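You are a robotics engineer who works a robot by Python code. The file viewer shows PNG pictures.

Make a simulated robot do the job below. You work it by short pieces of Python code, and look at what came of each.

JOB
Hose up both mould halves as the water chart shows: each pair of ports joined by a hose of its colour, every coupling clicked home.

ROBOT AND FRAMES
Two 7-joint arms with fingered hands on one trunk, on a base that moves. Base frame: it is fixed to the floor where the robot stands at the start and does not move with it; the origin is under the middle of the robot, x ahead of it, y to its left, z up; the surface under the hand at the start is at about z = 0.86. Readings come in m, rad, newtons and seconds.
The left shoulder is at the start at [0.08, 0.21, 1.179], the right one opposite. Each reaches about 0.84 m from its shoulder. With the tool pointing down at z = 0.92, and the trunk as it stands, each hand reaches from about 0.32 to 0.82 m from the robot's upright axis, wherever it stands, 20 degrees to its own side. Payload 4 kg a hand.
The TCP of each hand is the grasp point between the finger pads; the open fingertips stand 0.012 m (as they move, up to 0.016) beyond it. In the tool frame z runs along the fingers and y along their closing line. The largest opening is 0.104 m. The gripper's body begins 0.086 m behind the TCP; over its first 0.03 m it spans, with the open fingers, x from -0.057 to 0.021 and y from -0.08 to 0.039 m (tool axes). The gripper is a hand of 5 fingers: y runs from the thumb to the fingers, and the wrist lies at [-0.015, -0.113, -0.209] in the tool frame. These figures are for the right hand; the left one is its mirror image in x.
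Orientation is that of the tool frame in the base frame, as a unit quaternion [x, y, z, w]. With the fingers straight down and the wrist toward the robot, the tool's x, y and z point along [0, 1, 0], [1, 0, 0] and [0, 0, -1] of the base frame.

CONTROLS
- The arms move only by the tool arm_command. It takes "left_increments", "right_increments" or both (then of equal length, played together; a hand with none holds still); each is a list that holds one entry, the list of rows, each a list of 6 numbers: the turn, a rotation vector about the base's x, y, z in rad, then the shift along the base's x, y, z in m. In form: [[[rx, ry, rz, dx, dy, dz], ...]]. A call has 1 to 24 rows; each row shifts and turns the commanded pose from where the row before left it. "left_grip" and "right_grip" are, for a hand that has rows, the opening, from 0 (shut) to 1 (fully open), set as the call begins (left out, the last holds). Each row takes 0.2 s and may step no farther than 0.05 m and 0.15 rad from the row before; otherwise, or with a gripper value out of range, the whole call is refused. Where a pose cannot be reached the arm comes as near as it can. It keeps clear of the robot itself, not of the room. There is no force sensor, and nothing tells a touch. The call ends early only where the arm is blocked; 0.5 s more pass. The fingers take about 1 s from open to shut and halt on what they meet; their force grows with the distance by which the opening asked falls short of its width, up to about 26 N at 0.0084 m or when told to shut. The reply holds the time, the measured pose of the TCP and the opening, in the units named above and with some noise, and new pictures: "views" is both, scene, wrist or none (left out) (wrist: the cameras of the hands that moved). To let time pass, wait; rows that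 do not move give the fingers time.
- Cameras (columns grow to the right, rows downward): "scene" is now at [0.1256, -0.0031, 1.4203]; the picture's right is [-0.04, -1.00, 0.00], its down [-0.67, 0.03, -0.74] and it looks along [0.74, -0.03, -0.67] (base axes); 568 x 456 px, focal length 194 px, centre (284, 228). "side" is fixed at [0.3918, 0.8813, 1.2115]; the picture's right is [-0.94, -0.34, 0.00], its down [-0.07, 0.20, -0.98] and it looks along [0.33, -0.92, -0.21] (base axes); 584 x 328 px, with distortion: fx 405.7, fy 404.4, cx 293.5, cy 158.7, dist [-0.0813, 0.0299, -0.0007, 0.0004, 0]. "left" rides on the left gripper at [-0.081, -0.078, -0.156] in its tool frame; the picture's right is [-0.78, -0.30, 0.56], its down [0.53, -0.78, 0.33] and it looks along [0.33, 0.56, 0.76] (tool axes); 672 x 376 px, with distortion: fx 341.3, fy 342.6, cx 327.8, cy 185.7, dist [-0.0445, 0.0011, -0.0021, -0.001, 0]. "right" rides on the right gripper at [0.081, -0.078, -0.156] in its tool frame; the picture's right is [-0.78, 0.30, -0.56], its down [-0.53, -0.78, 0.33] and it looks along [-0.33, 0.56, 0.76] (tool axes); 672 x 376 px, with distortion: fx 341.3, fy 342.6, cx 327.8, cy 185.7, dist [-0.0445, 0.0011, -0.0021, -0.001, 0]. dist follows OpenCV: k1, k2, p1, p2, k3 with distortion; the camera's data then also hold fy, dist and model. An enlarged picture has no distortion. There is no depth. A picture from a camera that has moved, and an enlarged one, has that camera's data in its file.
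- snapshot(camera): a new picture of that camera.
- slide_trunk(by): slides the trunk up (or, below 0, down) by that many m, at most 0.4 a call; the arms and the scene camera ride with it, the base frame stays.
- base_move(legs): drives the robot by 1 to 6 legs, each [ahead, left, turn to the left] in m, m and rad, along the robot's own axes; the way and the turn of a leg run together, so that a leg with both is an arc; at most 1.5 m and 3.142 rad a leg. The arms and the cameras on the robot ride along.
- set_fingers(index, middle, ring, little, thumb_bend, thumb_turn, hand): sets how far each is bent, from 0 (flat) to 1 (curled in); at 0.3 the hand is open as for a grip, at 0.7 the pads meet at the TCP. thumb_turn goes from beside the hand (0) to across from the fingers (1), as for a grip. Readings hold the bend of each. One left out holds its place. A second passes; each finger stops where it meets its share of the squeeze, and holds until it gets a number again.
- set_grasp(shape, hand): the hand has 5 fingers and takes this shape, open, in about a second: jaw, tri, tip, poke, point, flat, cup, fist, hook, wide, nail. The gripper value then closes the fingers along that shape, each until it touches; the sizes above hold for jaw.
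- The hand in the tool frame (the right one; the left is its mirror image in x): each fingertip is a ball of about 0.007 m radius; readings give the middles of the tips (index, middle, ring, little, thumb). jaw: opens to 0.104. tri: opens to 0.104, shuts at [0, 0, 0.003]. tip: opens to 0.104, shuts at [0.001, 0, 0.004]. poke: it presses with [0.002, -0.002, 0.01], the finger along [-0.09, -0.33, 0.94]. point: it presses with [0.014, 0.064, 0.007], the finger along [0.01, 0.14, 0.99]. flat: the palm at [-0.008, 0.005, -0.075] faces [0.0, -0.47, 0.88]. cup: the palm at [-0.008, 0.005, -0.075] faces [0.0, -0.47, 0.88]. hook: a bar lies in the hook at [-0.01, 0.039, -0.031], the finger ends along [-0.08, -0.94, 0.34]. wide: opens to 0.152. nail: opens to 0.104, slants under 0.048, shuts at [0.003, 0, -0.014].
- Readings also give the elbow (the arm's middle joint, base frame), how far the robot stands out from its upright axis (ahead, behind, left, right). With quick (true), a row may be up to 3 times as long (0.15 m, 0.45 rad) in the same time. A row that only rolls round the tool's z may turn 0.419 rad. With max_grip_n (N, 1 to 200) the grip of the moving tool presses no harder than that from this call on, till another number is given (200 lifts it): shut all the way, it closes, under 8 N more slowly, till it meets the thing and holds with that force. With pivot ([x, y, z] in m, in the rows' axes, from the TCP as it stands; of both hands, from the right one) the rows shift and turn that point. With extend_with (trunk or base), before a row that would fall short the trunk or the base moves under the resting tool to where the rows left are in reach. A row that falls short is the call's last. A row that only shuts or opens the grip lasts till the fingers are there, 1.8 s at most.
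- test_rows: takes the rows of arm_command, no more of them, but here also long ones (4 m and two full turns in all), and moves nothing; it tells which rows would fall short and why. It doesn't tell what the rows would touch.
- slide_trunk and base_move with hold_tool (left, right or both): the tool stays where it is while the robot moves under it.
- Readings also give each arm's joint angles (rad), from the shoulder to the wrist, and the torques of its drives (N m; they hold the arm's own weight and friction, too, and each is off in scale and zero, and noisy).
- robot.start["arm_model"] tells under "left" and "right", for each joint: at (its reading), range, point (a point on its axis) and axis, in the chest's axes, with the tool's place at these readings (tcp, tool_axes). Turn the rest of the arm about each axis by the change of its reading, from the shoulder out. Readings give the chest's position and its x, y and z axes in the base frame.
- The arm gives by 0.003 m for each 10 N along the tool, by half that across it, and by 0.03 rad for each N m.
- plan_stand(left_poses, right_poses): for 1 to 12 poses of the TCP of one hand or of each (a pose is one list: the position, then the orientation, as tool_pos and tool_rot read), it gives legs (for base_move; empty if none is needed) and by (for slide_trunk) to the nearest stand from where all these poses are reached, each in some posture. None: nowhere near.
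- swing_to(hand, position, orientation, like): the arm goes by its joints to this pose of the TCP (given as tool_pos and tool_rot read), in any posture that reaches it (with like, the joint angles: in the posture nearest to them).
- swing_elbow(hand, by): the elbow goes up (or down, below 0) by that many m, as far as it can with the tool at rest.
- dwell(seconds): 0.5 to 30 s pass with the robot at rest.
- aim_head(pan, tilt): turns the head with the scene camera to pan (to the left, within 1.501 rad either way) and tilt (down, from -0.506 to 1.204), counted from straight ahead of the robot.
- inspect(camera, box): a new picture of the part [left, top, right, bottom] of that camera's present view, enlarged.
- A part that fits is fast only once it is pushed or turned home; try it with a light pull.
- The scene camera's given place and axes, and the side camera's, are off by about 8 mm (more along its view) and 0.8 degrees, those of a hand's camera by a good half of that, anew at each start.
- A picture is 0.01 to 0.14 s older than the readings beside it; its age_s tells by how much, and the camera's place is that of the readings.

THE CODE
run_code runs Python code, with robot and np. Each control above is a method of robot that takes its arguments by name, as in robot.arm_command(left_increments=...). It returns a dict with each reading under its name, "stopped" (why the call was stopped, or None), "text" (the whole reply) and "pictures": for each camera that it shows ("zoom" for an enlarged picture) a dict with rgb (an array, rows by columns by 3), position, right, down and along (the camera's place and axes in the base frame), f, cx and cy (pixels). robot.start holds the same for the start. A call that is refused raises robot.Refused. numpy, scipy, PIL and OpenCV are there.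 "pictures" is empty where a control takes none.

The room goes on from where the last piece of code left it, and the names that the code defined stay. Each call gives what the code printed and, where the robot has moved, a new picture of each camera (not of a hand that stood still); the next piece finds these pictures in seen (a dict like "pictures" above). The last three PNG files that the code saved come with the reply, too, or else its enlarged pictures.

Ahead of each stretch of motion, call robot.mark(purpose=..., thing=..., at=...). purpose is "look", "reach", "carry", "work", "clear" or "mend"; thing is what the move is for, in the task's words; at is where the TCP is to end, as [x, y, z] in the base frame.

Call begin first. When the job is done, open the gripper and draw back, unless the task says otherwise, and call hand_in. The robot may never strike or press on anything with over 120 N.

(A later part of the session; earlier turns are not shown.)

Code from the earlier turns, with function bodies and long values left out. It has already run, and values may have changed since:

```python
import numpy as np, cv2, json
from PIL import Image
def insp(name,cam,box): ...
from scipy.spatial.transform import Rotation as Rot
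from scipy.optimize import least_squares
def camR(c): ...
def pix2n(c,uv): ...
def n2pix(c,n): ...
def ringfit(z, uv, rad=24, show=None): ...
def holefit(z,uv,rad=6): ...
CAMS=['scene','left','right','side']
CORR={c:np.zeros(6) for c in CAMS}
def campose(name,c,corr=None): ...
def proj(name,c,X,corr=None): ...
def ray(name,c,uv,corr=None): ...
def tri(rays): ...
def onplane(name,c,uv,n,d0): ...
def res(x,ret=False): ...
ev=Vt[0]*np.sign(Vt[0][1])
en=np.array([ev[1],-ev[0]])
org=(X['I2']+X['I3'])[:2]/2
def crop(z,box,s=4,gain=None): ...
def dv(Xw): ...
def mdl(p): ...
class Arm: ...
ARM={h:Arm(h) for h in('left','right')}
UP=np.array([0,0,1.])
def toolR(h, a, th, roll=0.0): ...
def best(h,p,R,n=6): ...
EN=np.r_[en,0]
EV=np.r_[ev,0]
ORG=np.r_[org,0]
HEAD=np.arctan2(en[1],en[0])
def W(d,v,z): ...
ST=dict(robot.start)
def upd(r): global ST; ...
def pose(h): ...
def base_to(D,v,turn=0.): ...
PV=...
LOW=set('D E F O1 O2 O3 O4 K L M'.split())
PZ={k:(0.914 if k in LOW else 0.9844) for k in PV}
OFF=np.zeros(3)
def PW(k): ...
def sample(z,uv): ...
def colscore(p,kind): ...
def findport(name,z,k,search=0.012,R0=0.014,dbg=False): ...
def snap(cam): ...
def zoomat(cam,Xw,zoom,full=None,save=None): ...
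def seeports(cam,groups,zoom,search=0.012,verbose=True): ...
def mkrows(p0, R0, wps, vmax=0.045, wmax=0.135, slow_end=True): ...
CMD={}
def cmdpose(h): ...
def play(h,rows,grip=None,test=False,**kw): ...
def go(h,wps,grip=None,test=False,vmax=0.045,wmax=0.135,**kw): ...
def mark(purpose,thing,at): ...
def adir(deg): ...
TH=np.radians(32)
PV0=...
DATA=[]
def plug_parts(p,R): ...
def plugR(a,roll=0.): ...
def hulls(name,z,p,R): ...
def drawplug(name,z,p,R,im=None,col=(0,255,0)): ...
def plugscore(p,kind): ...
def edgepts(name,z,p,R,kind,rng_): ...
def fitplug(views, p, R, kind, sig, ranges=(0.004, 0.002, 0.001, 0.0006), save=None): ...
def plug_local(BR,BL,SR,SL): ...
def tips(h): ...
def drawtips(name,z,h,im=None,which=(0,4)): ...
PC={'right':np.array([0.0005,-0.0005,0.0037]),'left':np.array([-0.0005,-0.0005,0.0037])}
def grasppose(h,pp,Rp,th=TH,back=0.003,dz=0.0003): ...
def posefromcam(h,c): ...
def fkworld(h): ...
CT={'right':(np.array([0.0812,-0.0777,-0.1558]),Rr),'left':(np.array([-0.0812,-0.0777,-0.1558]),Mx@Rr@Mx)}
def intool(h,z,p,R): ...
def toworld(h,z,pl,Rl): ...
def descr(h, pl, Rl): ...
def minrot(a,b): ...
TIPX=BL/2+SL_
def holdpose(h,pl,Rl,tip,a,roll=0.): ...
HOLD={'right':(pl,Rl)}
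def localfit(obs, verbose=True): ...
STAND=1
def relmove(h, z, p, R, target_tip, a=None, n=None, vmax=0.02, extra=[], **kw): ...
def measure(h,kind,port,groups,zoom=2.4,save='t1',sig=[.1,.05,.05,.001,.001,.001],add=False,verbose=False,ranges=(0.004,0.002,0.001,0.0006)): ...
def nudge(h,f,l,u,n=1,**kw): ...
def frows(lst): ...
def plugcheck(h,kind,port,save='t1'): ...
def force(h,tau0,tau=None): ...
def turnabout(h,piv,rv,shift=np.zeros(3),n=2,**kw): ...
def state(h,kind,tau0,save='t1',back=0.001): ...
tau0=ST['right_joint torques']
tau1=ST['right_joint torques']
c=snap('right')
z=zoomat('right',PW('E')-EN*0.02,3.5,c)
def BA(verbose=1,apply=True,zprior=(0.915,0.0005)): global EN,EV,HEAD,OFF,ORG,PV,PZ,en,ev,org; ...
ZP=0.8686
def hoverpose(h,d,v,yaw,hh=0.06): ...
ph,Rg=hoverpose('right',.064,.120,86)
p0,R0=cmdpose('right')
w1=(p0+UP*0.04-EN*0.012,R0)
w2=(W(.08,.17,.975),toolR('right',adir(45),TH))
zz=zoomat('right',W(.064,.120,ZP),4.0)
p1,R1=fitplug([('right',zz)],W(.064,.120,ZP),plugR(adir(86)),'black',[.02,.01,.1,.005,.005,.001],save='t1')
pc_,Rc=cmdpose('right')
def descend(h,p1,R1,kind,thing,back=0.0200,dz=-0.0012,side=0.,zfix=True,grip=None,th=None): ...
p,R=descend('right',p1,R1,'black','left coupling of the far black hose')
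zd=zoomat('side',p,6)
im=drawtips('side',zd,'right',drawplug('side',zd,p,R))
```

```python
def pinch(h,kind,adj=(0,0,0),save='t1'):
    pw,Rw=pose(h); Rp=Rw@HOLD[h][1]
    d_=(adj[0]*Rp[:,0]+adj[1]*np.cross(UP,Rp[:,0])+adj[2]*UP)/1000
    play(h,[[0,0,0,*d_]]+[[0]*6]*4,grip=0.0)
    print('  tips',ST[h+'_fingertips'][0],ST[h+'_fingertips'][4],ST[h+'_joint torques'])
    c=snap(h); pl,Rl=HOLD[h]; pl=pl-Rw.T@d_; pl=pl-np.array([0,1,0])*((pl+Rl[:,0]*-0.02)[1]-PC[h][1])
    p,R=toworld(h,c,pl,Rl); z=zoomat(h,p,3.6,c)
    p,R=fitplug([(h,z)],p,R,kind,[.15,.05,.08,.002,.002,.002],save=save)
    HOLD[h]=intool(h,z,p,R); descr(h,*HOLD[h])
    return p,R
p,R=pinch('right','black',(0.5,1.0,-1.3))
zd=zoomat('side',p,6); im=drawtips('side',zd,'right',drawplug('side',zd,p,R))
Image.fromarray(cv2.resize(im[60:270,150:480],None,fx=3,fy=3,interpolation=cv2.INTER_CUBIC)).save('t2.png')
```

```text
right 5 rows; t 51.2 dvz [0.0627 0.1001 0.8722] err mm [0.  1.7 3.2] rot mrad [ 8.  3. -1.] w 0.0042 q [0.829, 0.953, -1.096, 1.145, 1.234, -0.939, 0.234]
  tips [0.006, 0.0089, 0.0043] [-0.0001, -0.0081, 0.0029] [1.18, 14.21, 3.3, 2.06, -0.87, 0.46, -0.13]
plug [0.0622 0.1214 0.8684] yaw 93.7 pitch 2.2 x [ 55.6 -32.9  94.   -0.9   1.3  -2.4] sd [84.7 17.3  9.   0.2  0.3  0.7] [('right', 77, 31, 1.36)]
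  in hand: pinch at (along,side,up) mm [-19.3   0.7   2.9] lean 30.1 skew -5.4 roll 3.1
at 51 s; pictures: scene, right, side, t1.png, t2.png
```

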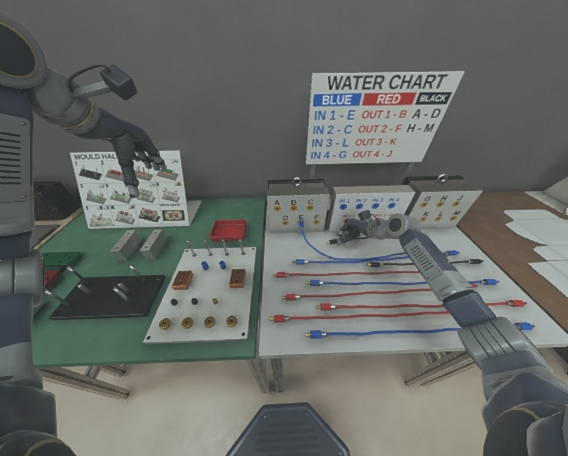

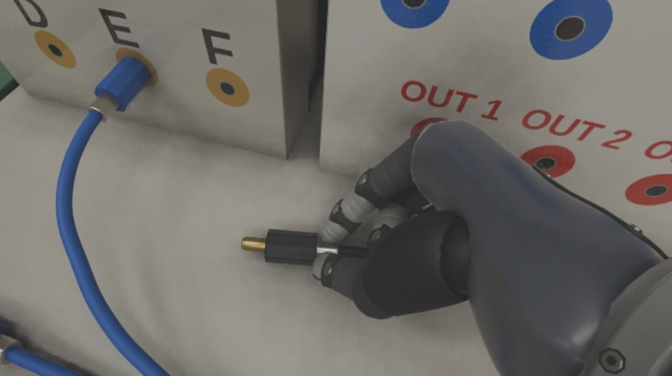

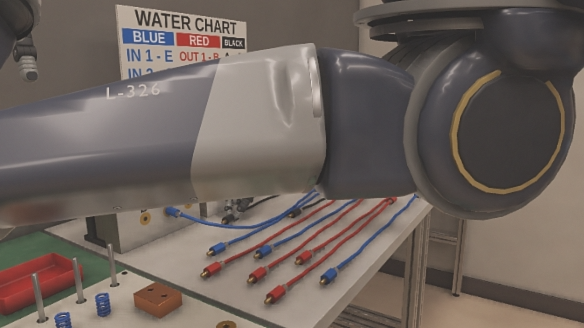

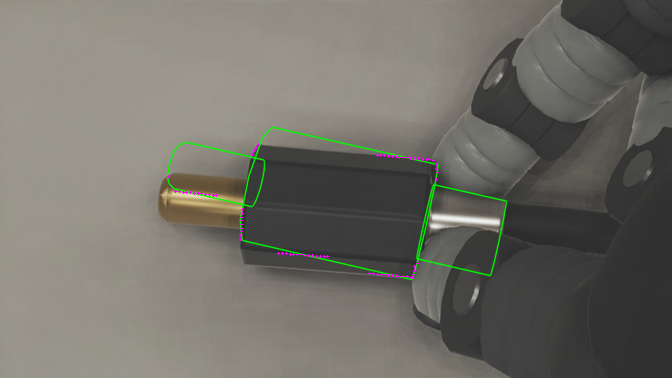

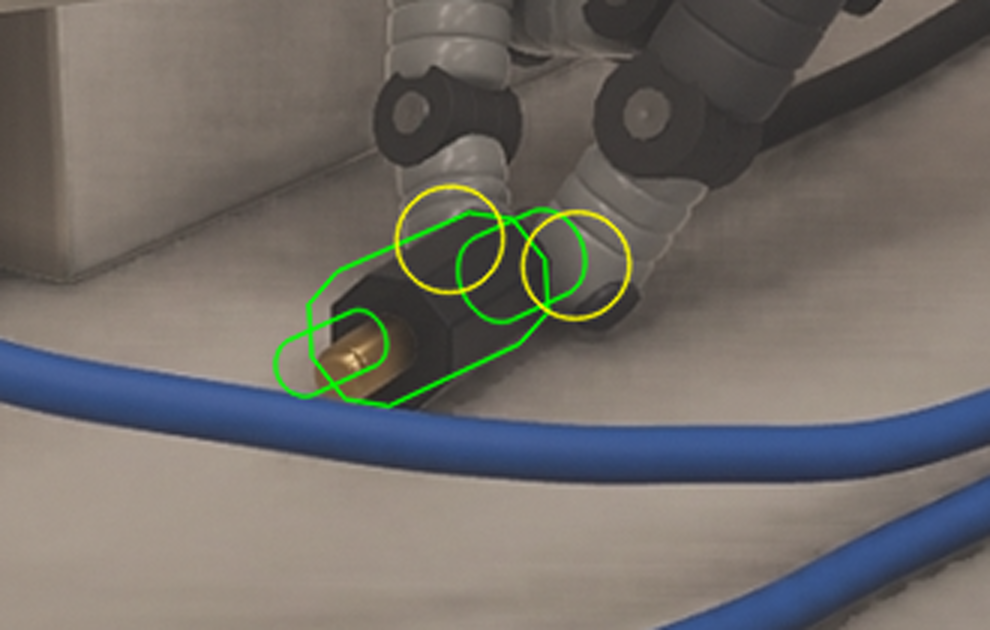

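```python
import io,contextlib
def fitq(views,p,R,kind,sig,ranges):
    b=io.StringIO()
    with contextlib.redirect_stdout(b): p,R=fitplug(views,p,R,kind,sig,ranges)
    n,z=views[0]; es,pxm=edgepts(n,z,p,R,kind,0.0006)
    if len(es)<5: return p,R,0
    e=((proj(n,z,np.array([e[0] for e in es])@R.T+p)-np.array([e[1] for e in es]))*np.array([e[2] for e in es])).sum(1)
    return p,R,float(np.exp(-0.5*(e/0.5)**2).sum())
def fitrobust(views,p,R,kind,sig,save='t1',piv=-0.02,yaws=(0,-7,7,-14,14),rolls=(0,15,-15)):
    c=[]
    for y in yaws:
        Rr=R@Rot.from_rotvec([0,0,np.radians(y)]).as_matrix(); pp=p+R[:,0]*piv-Rr[:,0]*piv
        try: c.append(fitq(views,pp,Rr,kind,sig,(0.003,0.0015,0.0007)))
        except Exception as e: pass
    b=max(c,key=lambda t:t[2]); c=[b]
    for ro in rolls:
        try: c.append(fitq(views,b[0],b[1]@Rot.from_rotvec([np.radians(ro),0,0]).as_matrix(),kind,sig,(0.001,0.0006,0.0006)))
        except Exception as e: pass
    b=max(c,key=lambda t:t[2]); print('  scores',[round(t[2]) for t in c])
    return fitplug(views,b[0],b[1],kind,sig,(0.0006,),save=save)
def inhand(h,kind,save='t1',sig=[.15,.05,.08,.002,.002,.001],extra=[],**kw):
    c=snap(h); p,R=toworld(h,c,*HOLD[h]); z=zoomat(h,p+R[:,0]*0.002,3.6,c)
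    p,R=fitrobust([(h,z)]+extra,p,R,kind,sig,save=save,**kw)
    HOLD[h]=intool(h,z,p,R); descr(h,*HOLD[h]); return z,p,R
z,p,R=inhand('right','black',save='t2')
p0,R0=cmdpose('right')
mark('carry','black hose, left coupling to port A',PW('A')-EN*0.06)
r=go('right',[(p0+UP*0.03+EV*0.002,R0),(p0+UP*0.085+EV*0.04-EN*0.02,toolR('right',adir(70),TH))],vmax=0.03)
print(ST['right_fingertips'])
z,p,R=inhand('right','black')
zs=zoomat('scene',p,6); Image.fromarray(cv2.resize(np.hstack([zs['rgb'][130:330,180:390],drawplug('scene',zs,p,R)[130:330,180:390]]),None,fx=3,fy=3,interpolation=cv2.INTER_CUBIC)).save('t3.png')
```

```text
scores [143, 145, 142, 143]
plug [0.0643 0.1212 0.8694] yaw 102.1 pitch 1.3 x [-4.9  0.4 -0.2 -0.   0.   0. ] sd [65.2  9.1  4.   0.1  0.2  0.4] [('right', 164, 159, 0.12)]
  in hand: pinch at (along,side,up) mm [-19.3   1.3   1.8] lean 31.0 skew -13.9 roll -2.8
right 5 rows; t 52.8 dvz [0.0841 0.1385 0.9557] err mm [-1.4  0.1  1.7] rot mrad [ 3.  6. -0.] w 0.0015 q [0.852, 1.009, -1.157, 1.573, 0.778, -1.112, 1.051]
[[0.0015, 0.0075, 0.0033], [-0.0081, -0.0015, -0.0595], [-0.0253, -0.0041, -0.0665], [-0.0369, -0.0061, -0.0712], [-0.0086, -0.0082, 0.0021]]
  scores [105, 99, 102, 93]
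plug [0.0869 0.157  0.9514] yaw 95.4 pitch 0.1 x [75.5  8.1 -7.7 -0.1  0.2  0.9] sd [16.7 11.1  2.4  0.1  0.1  0.5] [('right', 168, 161, 0.1)]
  in hand: pinch at (along,side,up) mm [-16.7  -2.4   0.3] lean 31.9 skew -25.1 roll -14.5
at 53 s; pictures: scene, right, side, t2.png, t1.png, t3.png
```

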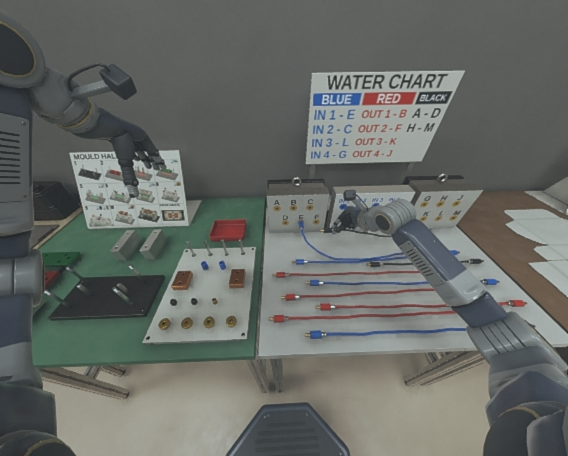

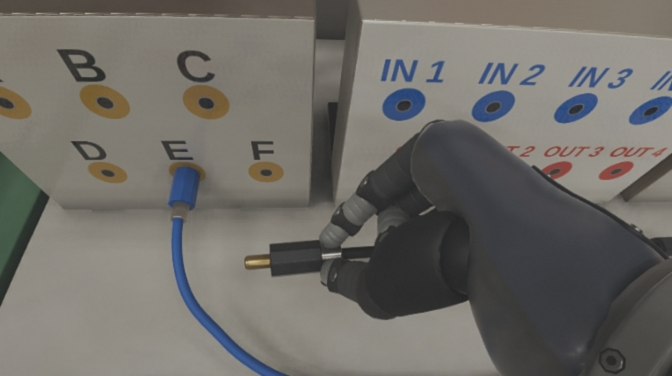

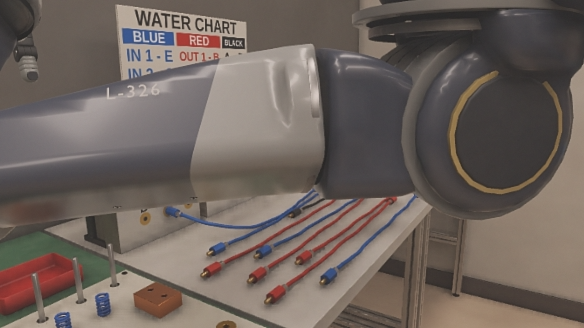

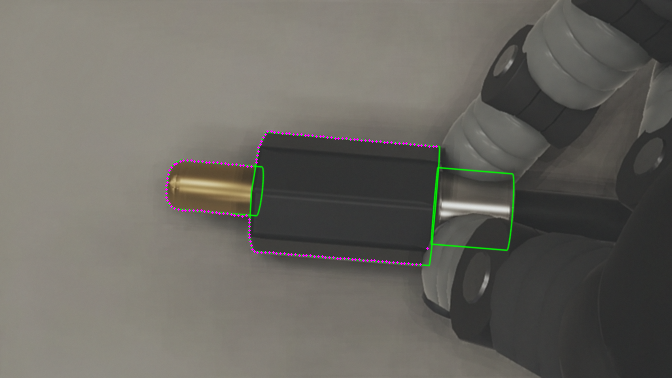

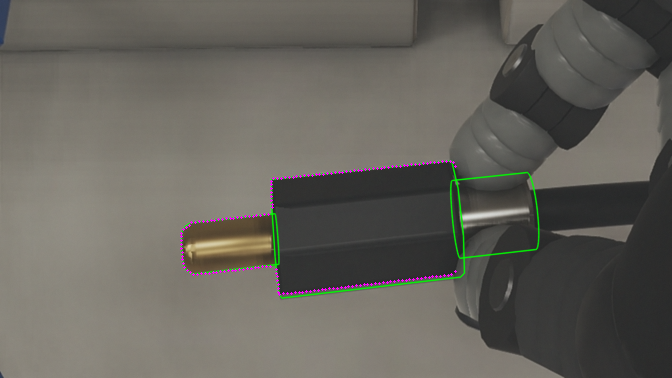

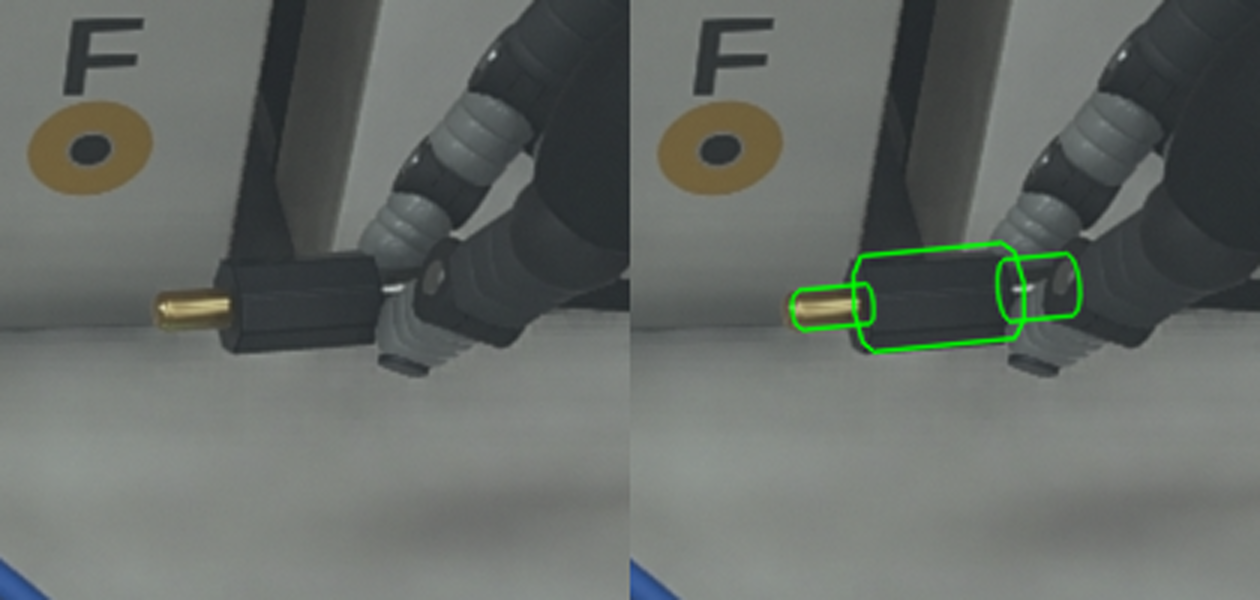

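```python
p0,R0=cmdpose('right')
r=go('right',[(W(.095,.215,.985),toolR('right',adir(35),TH,np.radians(8)))],vmax=0.03,grip=0.0,max_grip_n=9)
print(ST['right_fingertips'],ST['right_bend'])
z,p,R=inhand('right','black',yaws=(0,-7,7,-14,14,-21,21,-28))
```

```text
right 6 rows; t 55.2 dvz [0.095  0.2147 0.987 ] err mm [-0.  -0.3  2. ] rot mrad [ 2. -3.  0.] w 0.0006 q [0.431, 1.093, -1.096, 1.611, 0.389, -1.677, 1.951]
[[0.001, 0.0098, 0.0048], [-0.0086, -0.0032, -0.0554], [-0.0254, -0.0048, -0.0633], [-0.0357, -0.0073, -0.0693], [-0.0039, -0.0101, 0.0044]] [0.66, 0.99, 1.0, 1.0, 0.7, 1.0]
  scores [139, 142, 141, 126]
plug [0.0812 0.2309 0.984 ] yaw 48.0 pitch 7.7 x [18.8 -3.3  1.2  0.  -0.1 -0.4] sd [42.2 11.3  4.   0.1  0.2  0.7] [('right', 171, 164, 0.16)]
  in hand: pinch at (along,side,up) mm [-18.3  -0.7   1.9] lean 26.2 skew -13.8 roll -5.2
at 55 s; pictures: scene, right, side, t1.png
```

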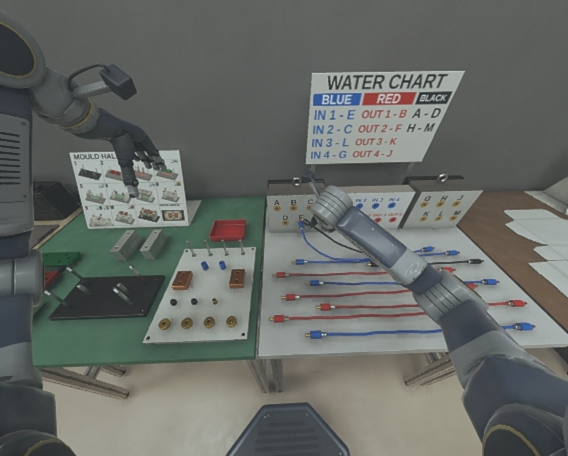

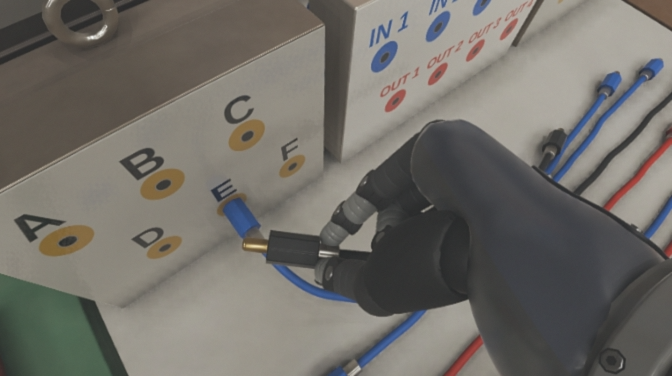

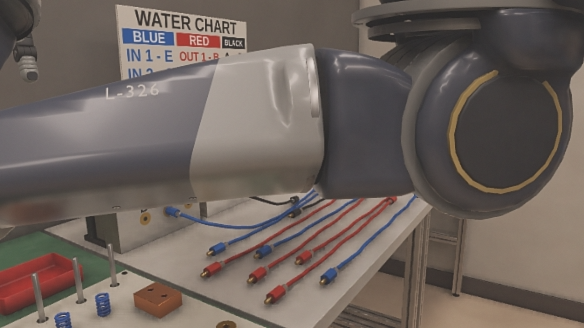

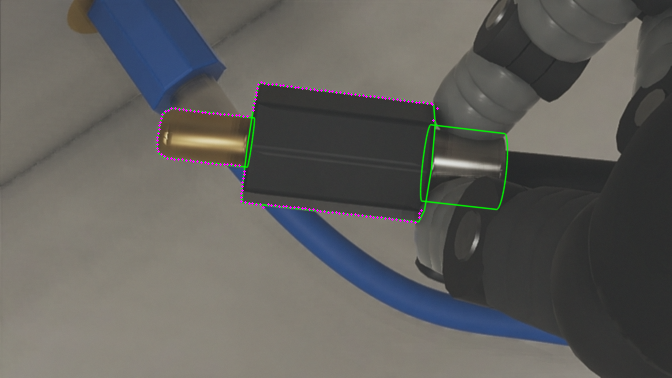

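```python
def ikcheck(h,p,R):
    C=np.array(ST['chest axes']).T
    q,e,m=ARM[h].ik(C.T@(p-ST['chest position']),C.T@R,ST[h+'_joint angles'],it=40,cent=0.02); return q.round(2),round(e,4),round(m,2)
for ro in (10,20,30,40):
    pe,Re=holdpose('right',*HOLD['right'],PW('A')-EN*0.015,EN,np.radians(ro)); pe2=pe+EN*0.045+EV*0.012
    print(ro,dv(pe),ikcheck('right',pe,Re),ikcheck('right',pe2,Re),dv(pe2+Re@CT['right'][0]))
```

```text
10 [0.063  0.3305 0.99  ] (array([-0.44,  1.47, -0.86,  0.37,  0.26, -1.9 ,  2.57]), np.float64(0.0), np.float64(0.11)) (array([-0.73,  1.72, -0.92,  0.03,  0.3 , -1.53,  2.45]), np.float64(0.2989), np.float64(0.0)) [-0.0046  0.3876  1.1754]
20 [0.063  0.3296 0.9897] (array([-0.32,  1.41, -0.77,  0.58,  0.32, -1.92,  2.6 ]), np.float64(0.0), np.float64(0.09)) (array([-0.56,  1.67, -0.83,  0.03,  0.37, -1.56,  2.47]), np.float64(0.1279), np.float64(0.0)) [-0.0046  0.3539  1.1801]
30 [0.063  0.3289 0.9893] (array([-0.23,  1.34, -0.69,  0.74,  0.39, -1.9 ,  2.62]), np.float64(0.0), np.float64(0.11)) (array([-0.36,  1.54, -0.73,  0.24,  0.43, -1.66,  2.52]), np.float64(0.0), np.float64(0.21)) [-0.0046  0.3199  1.1789]
40 [0.063  0.3282 0.9887] (array([-0.15,  1.28, -0.62,  0.86,  0.48, -1.86,  2.64]), np.float64(0.0), np.float64(0.14)) (array([-0.24,  1.44, -0.64,  0.47,  0.5 , -1.68,  2.54]), np.float64(0.0), np.float64(0.33)) [-0.0046  0.2866  1.1718]
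at 55 s; pictures: none, as the robot has not moved
```

```python
ro=np.radians(42)
pe,Re=holdpose('right',*HOLD['right'],PW('A')-EN*0.018,EN,ro)
mark('carry','black hose, left coupling to port A',pe)
go('right',[(pe,Re)],test=True)
r=go('right',[(pe,Re)],vmax=0.03,wmax=0.12)
def aim(h,kind,port,groups,zoom=2.4,add=False,verbose=False,extra=[],**kw):
    z,p,R=inhand(h,kind,extra=extra,**kw)
    obs=seeports(h,groups,zoom,search=0.009,verbose=verbose); F=localfit(obs)
    if add:
        for o in obs: DATA.append((STAND,o,0.35))
    tip=p+R[:,0]*TIPX; print('  tip - port (fwd,left,up) mm',(np.array([EN,EV,UP])@(tip-F(port))*1000).round(2))
    return z,p,R,F(port)
z,p,R,pp_=aim('right','black','A',[['A'],['D','E'],['B','C']],verbose=True,add=True)
print(ST['right_fingertips'])
```

```text
9 every row is in reach
right fingertips at the last pose, as now bent (base frame): [[0.88, 0.291, 0.979], [0.846, 0.281, 1.031], [0.83, 0.29, 1.034], [0.82, 0.296, 1.038], [0.884, 0.307, 0.991]]
right 10 rows; t 58.2 dvz [0.0661 0.3271 0.99  ] err mm [-0.1 -1.   1.4] rot mrad [-6. -1.  5.] w 0.0003 q [-0.101, 1.274, -0.67, 0.932, 0.553, -1.869, 2.674]
  scores [104, 106, 94, 92]
plug [0.0447 0.332  0.9859] yaw 6.6 pitch -3.6 x [ 1.7 -0.2  0.   0.  -0.  -0.1] sd [27.3 11.9  3.1  0.2  0.2  0.9] [('right', 136, 113, 0.09)]
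  in hand: pinch at (along,side,up) mm [-18.2  -1.2   0.8] lean 33.4 skew -16.1 roll -12.2
right A [ 0.17 -0.16] 13.65 56 0.16
right D [-0.02 -0.74] 13.49 72 0.15
right B [-0.3  -0.73] 13.5 40 0.11
ports ['A', 'D', 'B'] shift mm [-0.35 -0.31  1.27] sd [0.09 0.08 0.35] rot [ 0.4 -0.7 -1.4] res 0.2
  tip - port (fwd,left,up) mm [-17.     3.76  -2.24]
[[0.001, 0.0098, 0.0048], [-0.0086, -0.0032, -0.0554], [-0.0254, -0.0048, -0.0633], [-0.0357, -0.0073, -0.0693], [-0.0039, -0.0101, 0.0044]]
at 58 s; pictures: scene, right, side, t1.png
```

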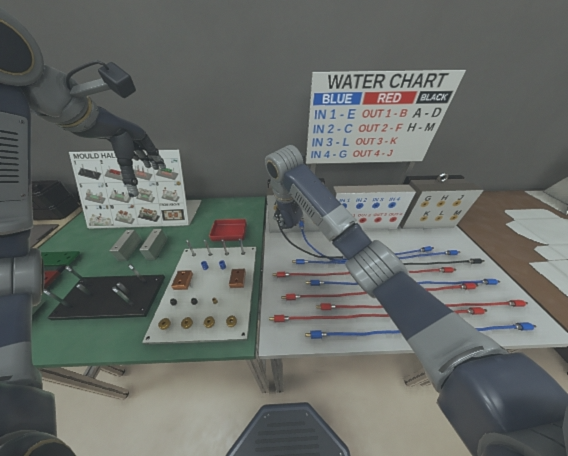

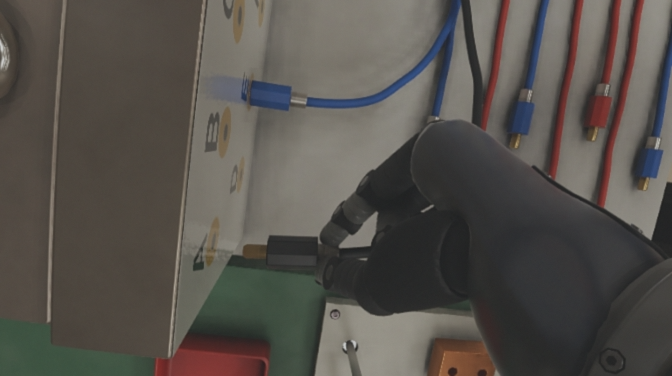

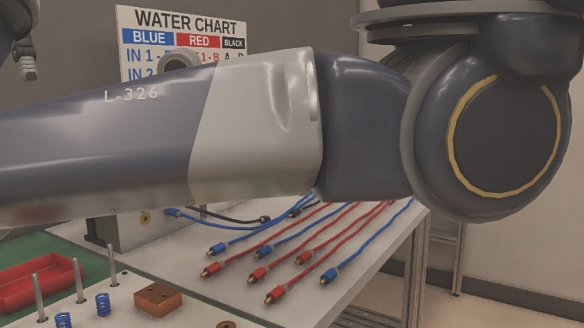

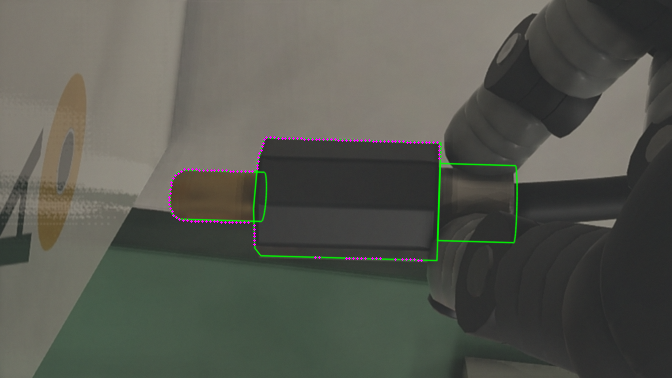

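```python
zl=zoomat('left',PW('A')-EN*0.025,5); zs=zoomat('scene',PW('A')-EN*0.025,6)
fa=findport('left',zl,'A'); print(fa)
pq=p-(pp_-PW('A'))
a=drawplug('left',zl,pq,R); b=drawplug('scene',zs,pq,R)
Image.fromarray(cv2.resize(np.hstack([np.pad(a,((0,78),(0,0),(0,0))),b]),None,fx=1.5,fy=1.5,interpolation=cv2.INTER_CUBIC)).save('t1.png')
```

```text
{'uv': array([251.0556, 139.0765]), 'off': array([-0.0002, -0.0006]), 'R': np.float64(0.013537387559681216), 'n': 72, 'rms': np.float64(0.03578672413988532), 'cc': np.float32(0.94625866)}
at 58 s; pictures: t1.png
```

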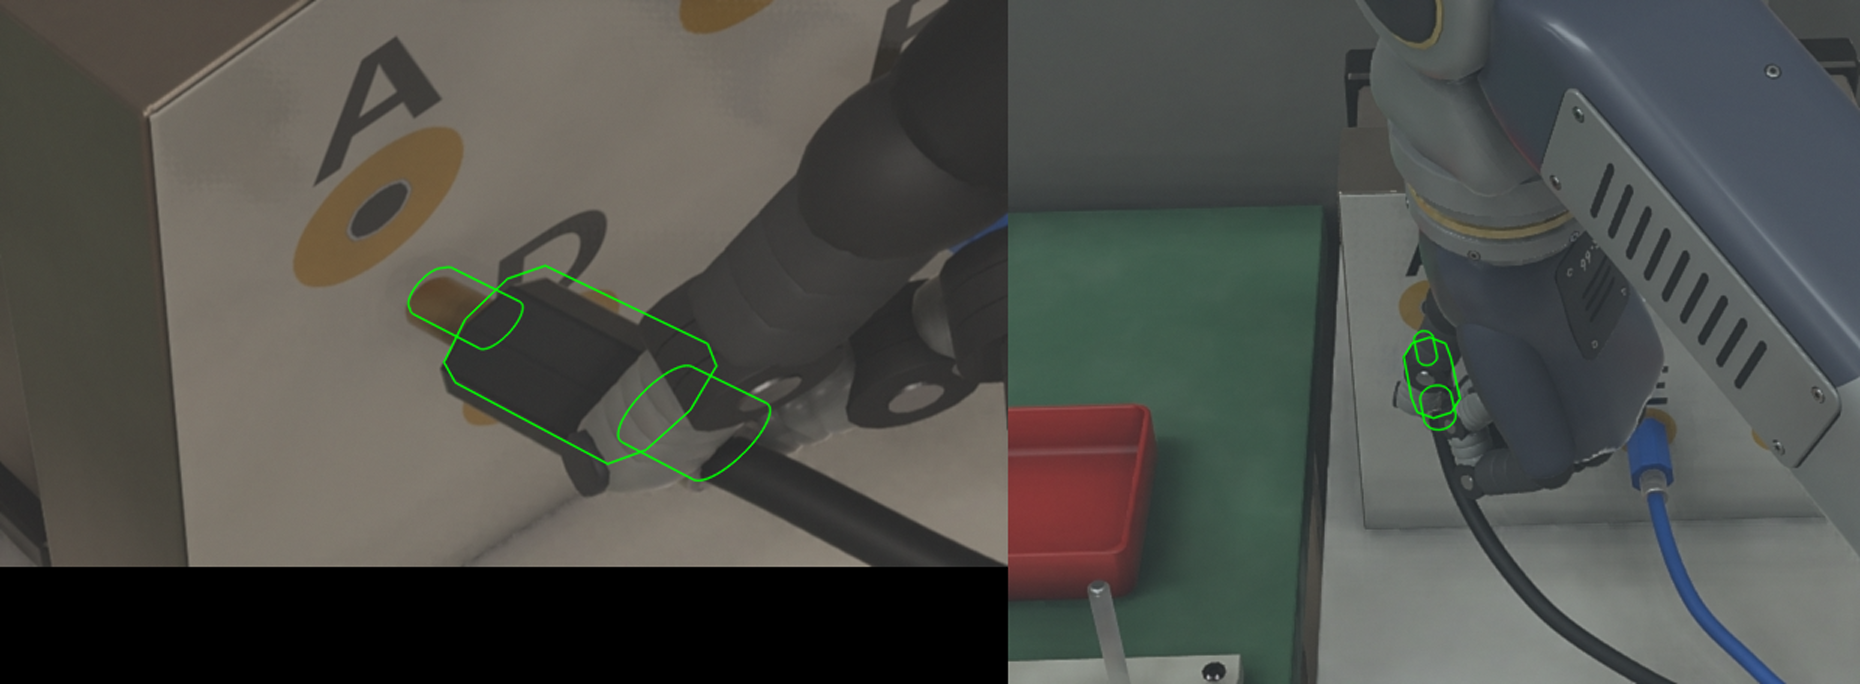

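```python
def tie(cam,groups,zoom,verbose=False,add=False):
    # returns a function that moves a picture's pose so that the ports fall where the model has them
    obs=seeports(cam,groups,zoom,search=0.009,verbose=verbose)
    if add:
        for o in obs: DATA.append((STAND,o,0.35))
    if not obs: print('  no ports seen by',cam); return None
    Xs=np.array([PW(o[2]) for o in obs]); c0=Xs.mean(0)
    def f(x):
        Xn=(Xs-c0)@Rot.from_rotvec(x[3:]).as_matrix().T+c0+x[:3]
        return np.r_[np.concatenate([(proj(o[0],o[1],X_)[0]-o[3])/0.35 for o,X_ in zip(obs,Xn)]),x[:3]/0.0015,x[3:]/0.002]
    s=least_squares(f,np.zeros(6),loss='soft_l1',x_scale=1e-3); x=s.x
    print('  tie',cam,[o[2] for o in obs],'shift',(np.array([EN,EV,UP])@x[:3]*1000).round(1),'rot',(x[3:]*1000).round(1),'res',np.abs(s.fun[:-6]).max().round(1))
    Ri=Rot.from_rotvec(x[3:]).as_matrix().T
    def fix(z):
        z=dict(z); z['position']=Ri@(z['position']-c0-x[:3])+c0
        for k in('right','down','along'): z[k]=Ri@z[k]
        return z
    return fix
def aim2(h,kind,port,groups,second=None,zoom=2.4,add=False,verbose=False,save='t1',sig=[.15,.06,.06,.002,.002,.002],**kw):
    fx=tie(h,groups,zoom,verbose,add) or (lambda z:z)
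    c=snap(h); p,R=toworld(h,c,*HOLD[h]); z=fx(zoomat(h,p+R[:,0]*0.006,3.6,c)); p,R=toworld(h,z,*HOLD[h])
    views=[(h,z)]
    for cam,g,zo in (second or []):
        f2=tie(cam,g,zo,verbose,add)
        if f2: views.append((cam,f2(zoomat(cam,p+R[:,0]*0.006,5 if cam in('left','right') else 6))))
    kw.setdefault('yaws',(0,-6,6))
    p,R=fitrobust(views,p,R,kind,sig,save=save,**kw)
    HOLD[h]=intool(h,z,p,R); descr(h,*HOLD[h])
    tip=p+R[:,0]*TIPX; print('  TIP - PORT (fwd,left,up) mm',(np.array([EN,EV,UP])@(tip-PW(port))*1000).round(2))
    return z,p,R
z,p,R=aim2('right','black','A',[['A'],['D','E'],['B','C']],[('left',[['A','D']],4)])
```

```text
tie right ['A', 'D', 'B'] shift [-0.4 -0.3  1.3] rot [ 0.7 -0.6 -1. ] res 0.4
  tie left ['A'] shift [-0.2  0.  -0.2] rot [0. 0. 0.] res 0.0
  scores [98, 99, 95, 97]
plug [0.0442 0.333  0.9826] yaw 6.2 pitch -2.3 x [ 1.4  0.3 -0.3 -0.   0.   0. ] sd [25.1  3.5  2.4  0.   0.   0.1] [('right', 131, 111, 0.21), ('left', 131, 127, 0.3)]
  in hand: pinch at (along,side,up) mm [-18.5  -0.3   3.4] lean 32.1 skew -16.6 roll -6.3
  TIP - PORT (fwd,left,up) mm [-16.75   4.23  -3.7 ]
at 58 s; pictures: t1.png
```

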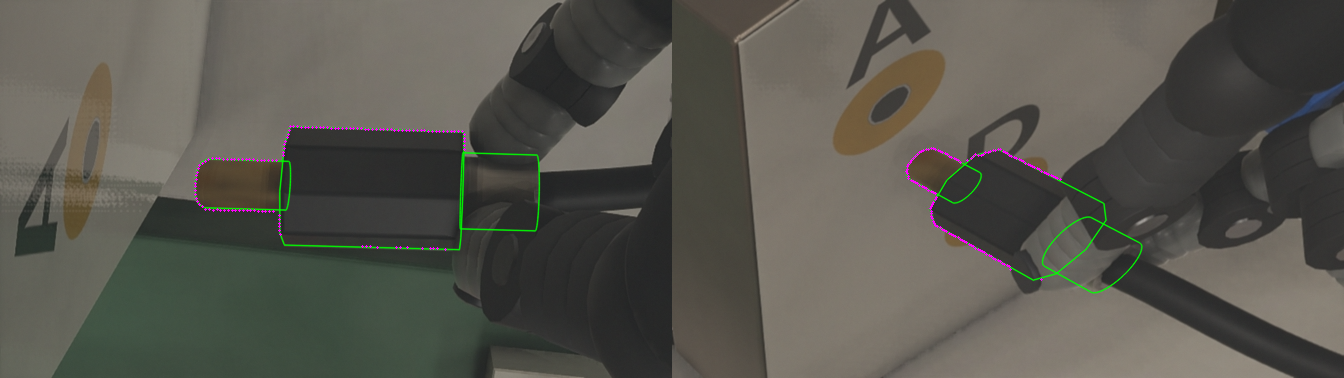

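```python
rows=relmove('right',z,p,R,PW('A')-EN*0.003,vmax=0.008)
play('right',rows,test=True)
mark('work','black coupling into port A',cmdpose('right')[0]+EN*0.035)
r=play('right',rows)
z,p,R=aim2('right','black','A',[['A'],['D','E'],['B','C']],[('left',[['A','D']],4)])
```

```text
2 every row is in reach
right fingertips at the last pose, as now bent (base frame): [[0.893, 0.289, 0.981], [0.856, 0.283, 1.032], [0.841, 0.293, 1.034], [0.831, 0.3, 1.037], [0.898, 0.304, 0.994]]
right 2 rows; t 59.0 dvz [0.0521 0.3278 0.9926] err mm [ 1.2 -1.2  2.3] rot mrad [-2.  1.  5.] w 0.0003 q [-0.126, 1.286, -0.665, 0.888, 0.508, -1.834, 2.766]
  tie right ['A', 'D', 'B', 'C'] shift [-1.  -0.2  1.1] rot [-0.8 -1.8 -0.9] res 2.1
  tie left ['A'] shift [-0.2  0.  -0.2] rot [0. 0. 0.] res 0.0
  scores [87, 87, 81, 90]
plug [0.03   0.3308 0.9858] yaw 0.2 pitch 0.1 x [ 8.3  0.3 -0.3 -0.  -0.   0. ] sd [26.6  4.4  2.8  0.   0.   0.1] [('right', 135, 116, 0.24), ('left', 111, 104, 0.29)]
  in hand: pinch at (along,side,up) mm [-18.6  -0.    4. ] lean 32.4 skew -17.1 roll -5.3
  TIP - PORT (fwd,left,up) mm [-2.44 -0.82  0.64]
at 60 s; pictures: scene, right, side, t1.png
```

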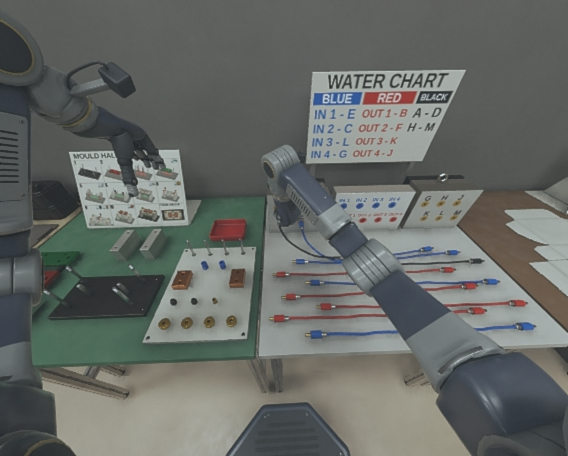

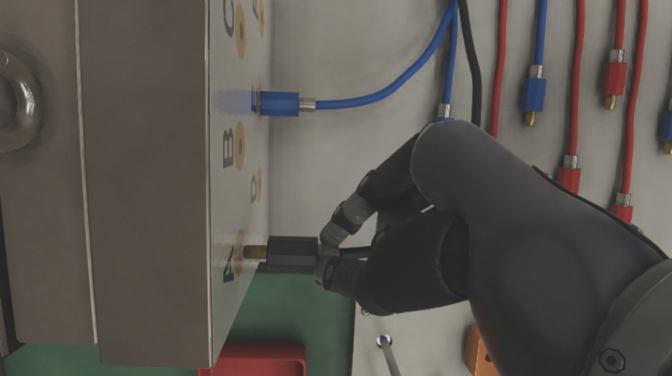

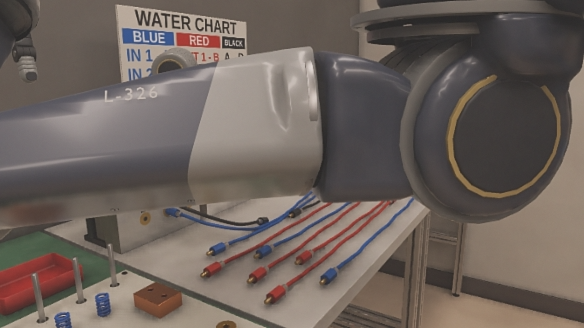

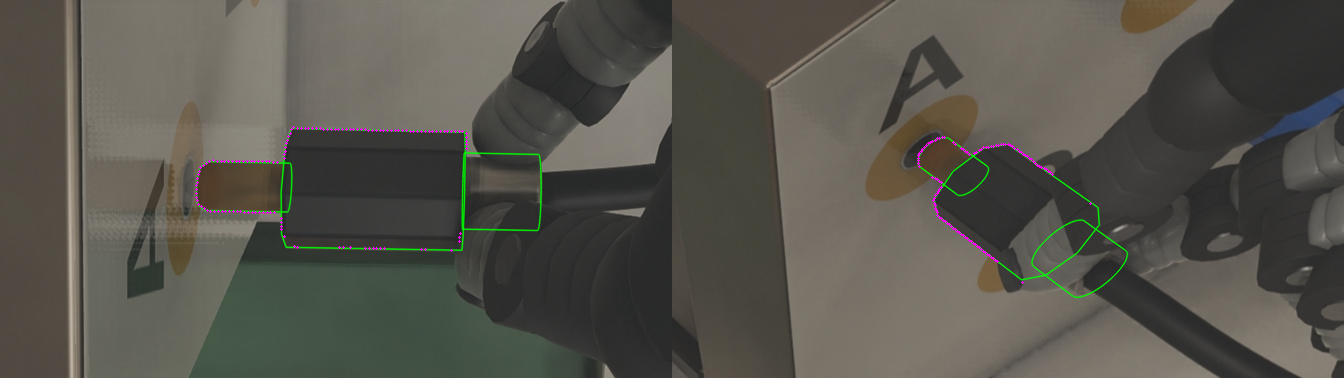

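```python
tau0=ST['right_joint torques']
def handaxes(h):
    _,Rt=pose(h); et=-Rt[:,1]; et=et-EN*(et@EN); et/=np.linalg.norm(et)
    eu=np.cross(EN,et)*(1 if h=='right' else -1); return et,eu
def hrows(h,lst):
    et,eu=handaxes(h); return [[0,0,0,*((f*EN+t*et+u*eu)/1000)] for f,t,u in lst]
def look(h,kind,port,second=None,groups=None,save='t1',**kw):
    et,eu=handaxes(h); F_=force(h,tau0)[0]@np.array([EN,EV,UP])
    print('  F fwd,thumbward,handward',round(F_@EN,1),round(F_@et,1),round(F_@eu,1),'idx',ST[h+'_fingertips'][0],'thumb',ST[h+'_fingertips'][4])
    z,p,R=aim2(h,kind,port,groups,second,save=save,**kw)
    print('  rear is off (thumbward,handward) deg',round(-np.degrees(R[:,0]@et),1),round(-np.degrees(R[:,0]@eu),1))
    return z,p,R
print(handaxes('right'))
r=play('right',frows([(2,0.7,-0.6),(3,0,0),(3.5,0,0),(3.5,0,0)]))
z,p,R=look('right','black','A',[('left',[['A','D']],4)],[['A'],['D','E'],['B','C']])
```

```text
(array([0.1595, 0.7174, 0.6782]), array([-0.1472, -0.662 ,  0.7349]))
right 4 rows; t 61.2 dvz [0.0424 0.3285 0.9914] err mm [-1.1 -1.3  1.7] rot mrad [-2.  3. -1.] w 0.0008 q [-0.143, 1.312, -0.66, 0.817, 0.504, -1.803, 2.751]
  F fwd,thumbward,handward 4.9 0.1 -0.8 idx [0.001, 0.0098, 0.0048] thumb [-0.0046, -0.009, 0.0027]
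  tie right ['D', 'B', 'C'] shift [0.6 0.4 0.4] rot [ 0.5 -1.8 -1. ] res 0.6
  tie left ['A'] shift [-0.2  0.1 -0.2] rot [0. 0. 0.] res 0.0
  scores [110, 113, 110, 114]
plug [0.0213 0.3314 0.9844] yaw 0.6 pitch 1.7 x [ 9.8  0.5 -0.2 -0.  -0.   0. ] sd [25.4  5.8  3.1  0.1  0.   0.1] [('right', 139, 123, 0.16), ('left', 102, 82, 0.42)]
  in hand: pinch at (along,side,up) mm [-17.1   0.4   4.1] lean 31.4 skew -18.6 roll -4.1
  TIP - PORT (fwd,left,up) mm [ 6.27 -0.1   0.05]
  rear is off (thumbward,handward) deg -1.6 -0.8
at 61 s; pictures: scene, right, side, t1.png
```

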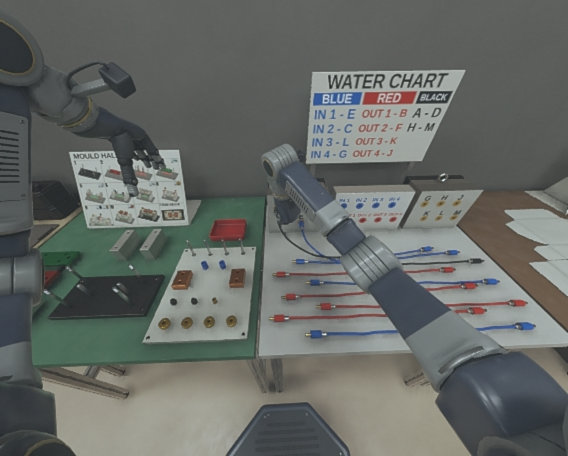

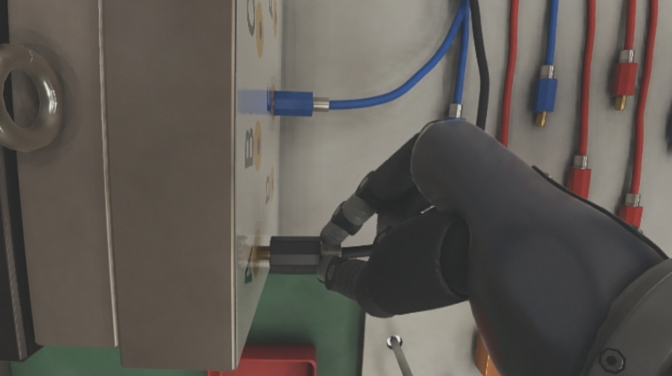

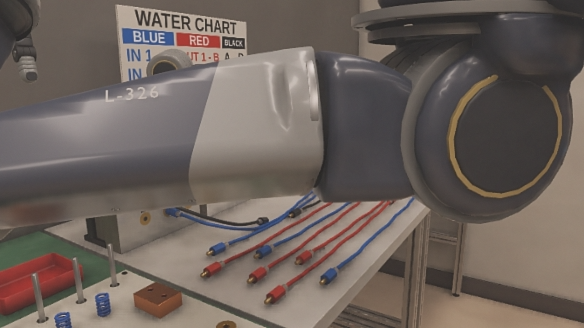

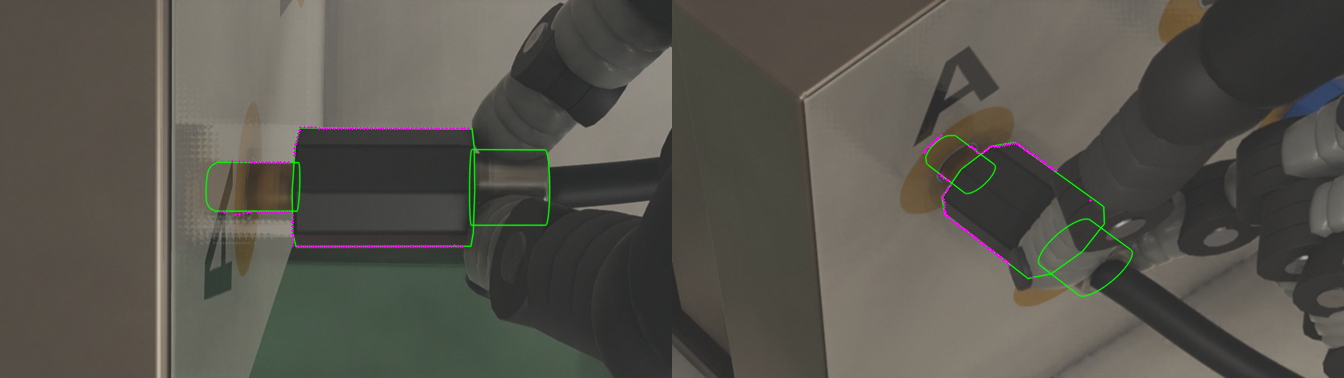

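```python
def press(h,lst,unskew=0.,**kw):
    et,eu=handaxes(h); rows=np.array(hrows(h,lst)); n=len(rows)
    if unskew:
        rv=np.cross(EN,et)*np.radians(unskew); _,Rt=pose(h); pc_=Rt@PC[h]
        rows[:,:3]=rv/n; rows[:,3:]+=(pc_-Rot.from_rotvec(rv).apply(pc_))/n
    return play(h,rows,**kw)
r=press('right',[(2.5,2,-0.4),(2.5,2,-0.3),(3,2,-0.3)],unskew=12)
z,p,R=look('right','black','A',[('left',[['A','D']],4)],[['A'],['D','E'],['B','C']],yaws=(0,-6,-12))
```

```text
right 3 rows; t 62.5 dvz [0.0385 0.3306 0.9924] err mm [-5.3 -3.8 -0.3] rot mrad [-3. 10. -1.] w 0.0001 q [-0.068, 1.243, -0.726, 0.979, 0.501, -1.707, 2.651]
  F fwd,thumbward,handward 16.9 4.9 -1.4 idx [0.0014, 0.0109, 0.0051] thumb [-0.0028, -0.008, 0.0028]
  tie right ['A', 'D', 'B'] shift [-1.   0.4  2. ] rot [ 0.4 -2.2 -0.5] res 0.7
  tie left ['A'] shift [-0.7  1.1 -1. ] rot [0. 0. 0.] res 0.1
  scores [88, 88, 89, 87]
plug [0.0177 0.3323 0.985 ] yaw -1.6 pitch 0.0 x [-11.5   0.5   0.   -0.    0.   -0. ] sd [28.8  6.5  4.6  0.1  0.   0.1] [('right', 120, 115, 0.35), ('left', 82, 78, 0.28)]
  in hand: pinch at (along,side,up) mm [-17.1   2.4   3.1] lean 30.8 skew -4.0 roll 1.5
  TIP - PORT (fwd,left,up) mm [ 9.94 -0.27 -0.17]
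  rear is off (thumbward,handward) deg 1.2 -1.1
at 62 s; pictures: scene, right, side, t1.png
```

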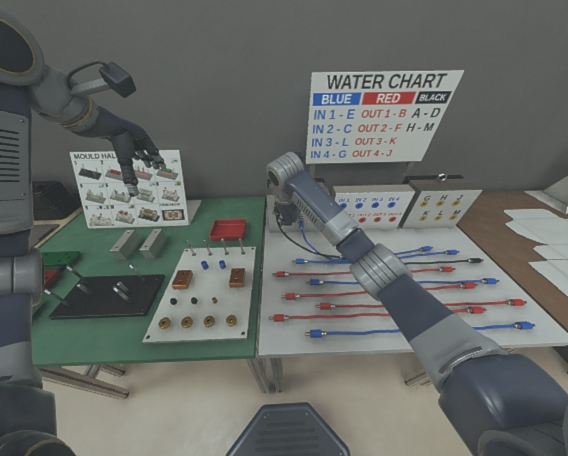

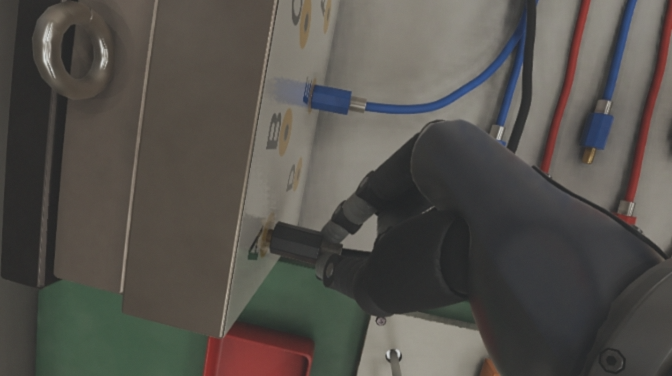

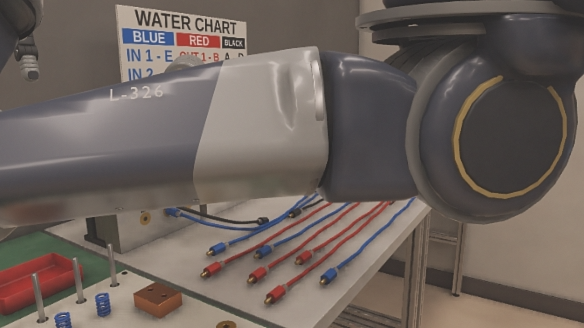

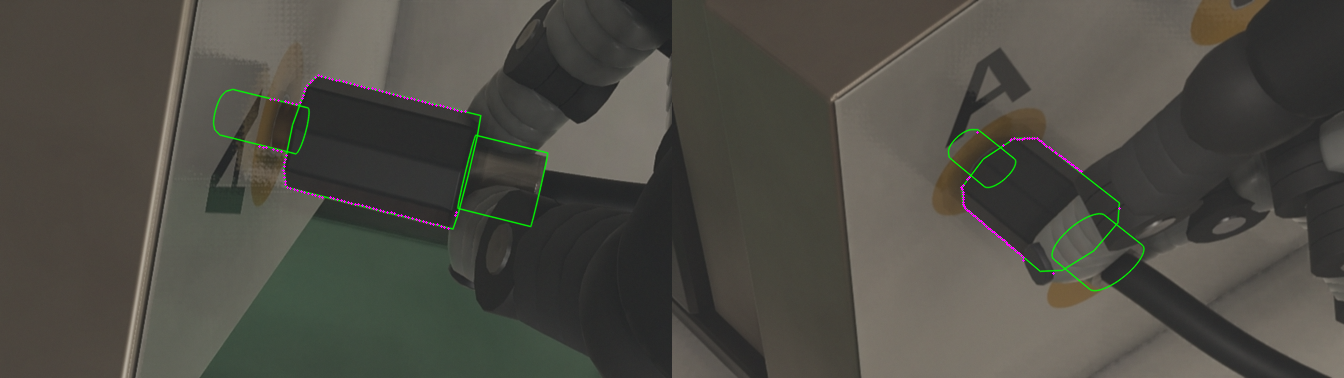

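```python
r=press('right',[(2.0,0.6,0),(2.5,0.8,0)])
z,p,R=look('right','black','A',[('left',[['A','D']],4)],[['A'],['D','E'],['B','C']])
```

```text
right 2 rows; t 63.2 dvz [0.0357 0.3314 0.9921] err mm [-7.  -4.1 -1.6] rot mrad [-3.  9. -6.] w 0.0002 q [-0.077, 1.251, -0.723, 0.953, 0.501, -1.696, 2.646]
  F fwd,thumbward,handward 19.1 6.1 -3.0 idx [0.0002, 0.0123, 0.0044] thumb [-0.0028, -0.008, 0.0028]
  tie right ['D', 'B', 'C'] shift [-0.9  0.7 -1.2] rot [ 3.2 -1.  -0. ] res 0.8
  no ports seen by left
  scores [87, 89, 84, 82]
plug [0.0133 0.331  0.9903] yaw -3.2 pitch 5.3 x [ 3.  -4.2  2.9  0.   0.1  0.1] sd [19.7 22.4 15.6  0.1  0.4  0.6] [('right', 113, 104, 0.24)]
  in hand: pinch at (along,side,up) mm [-17.7   2.2   0.6] lean 25.7 skew -6.4 roll 10.7
  TIP - PORT (fwd,left,up) mm [14.16 -2.33  7.73]
  rear is off (thumbward,handward) deg -1.2 -6.1
at 63 s; pictures: scene, right, side, t1.png
```

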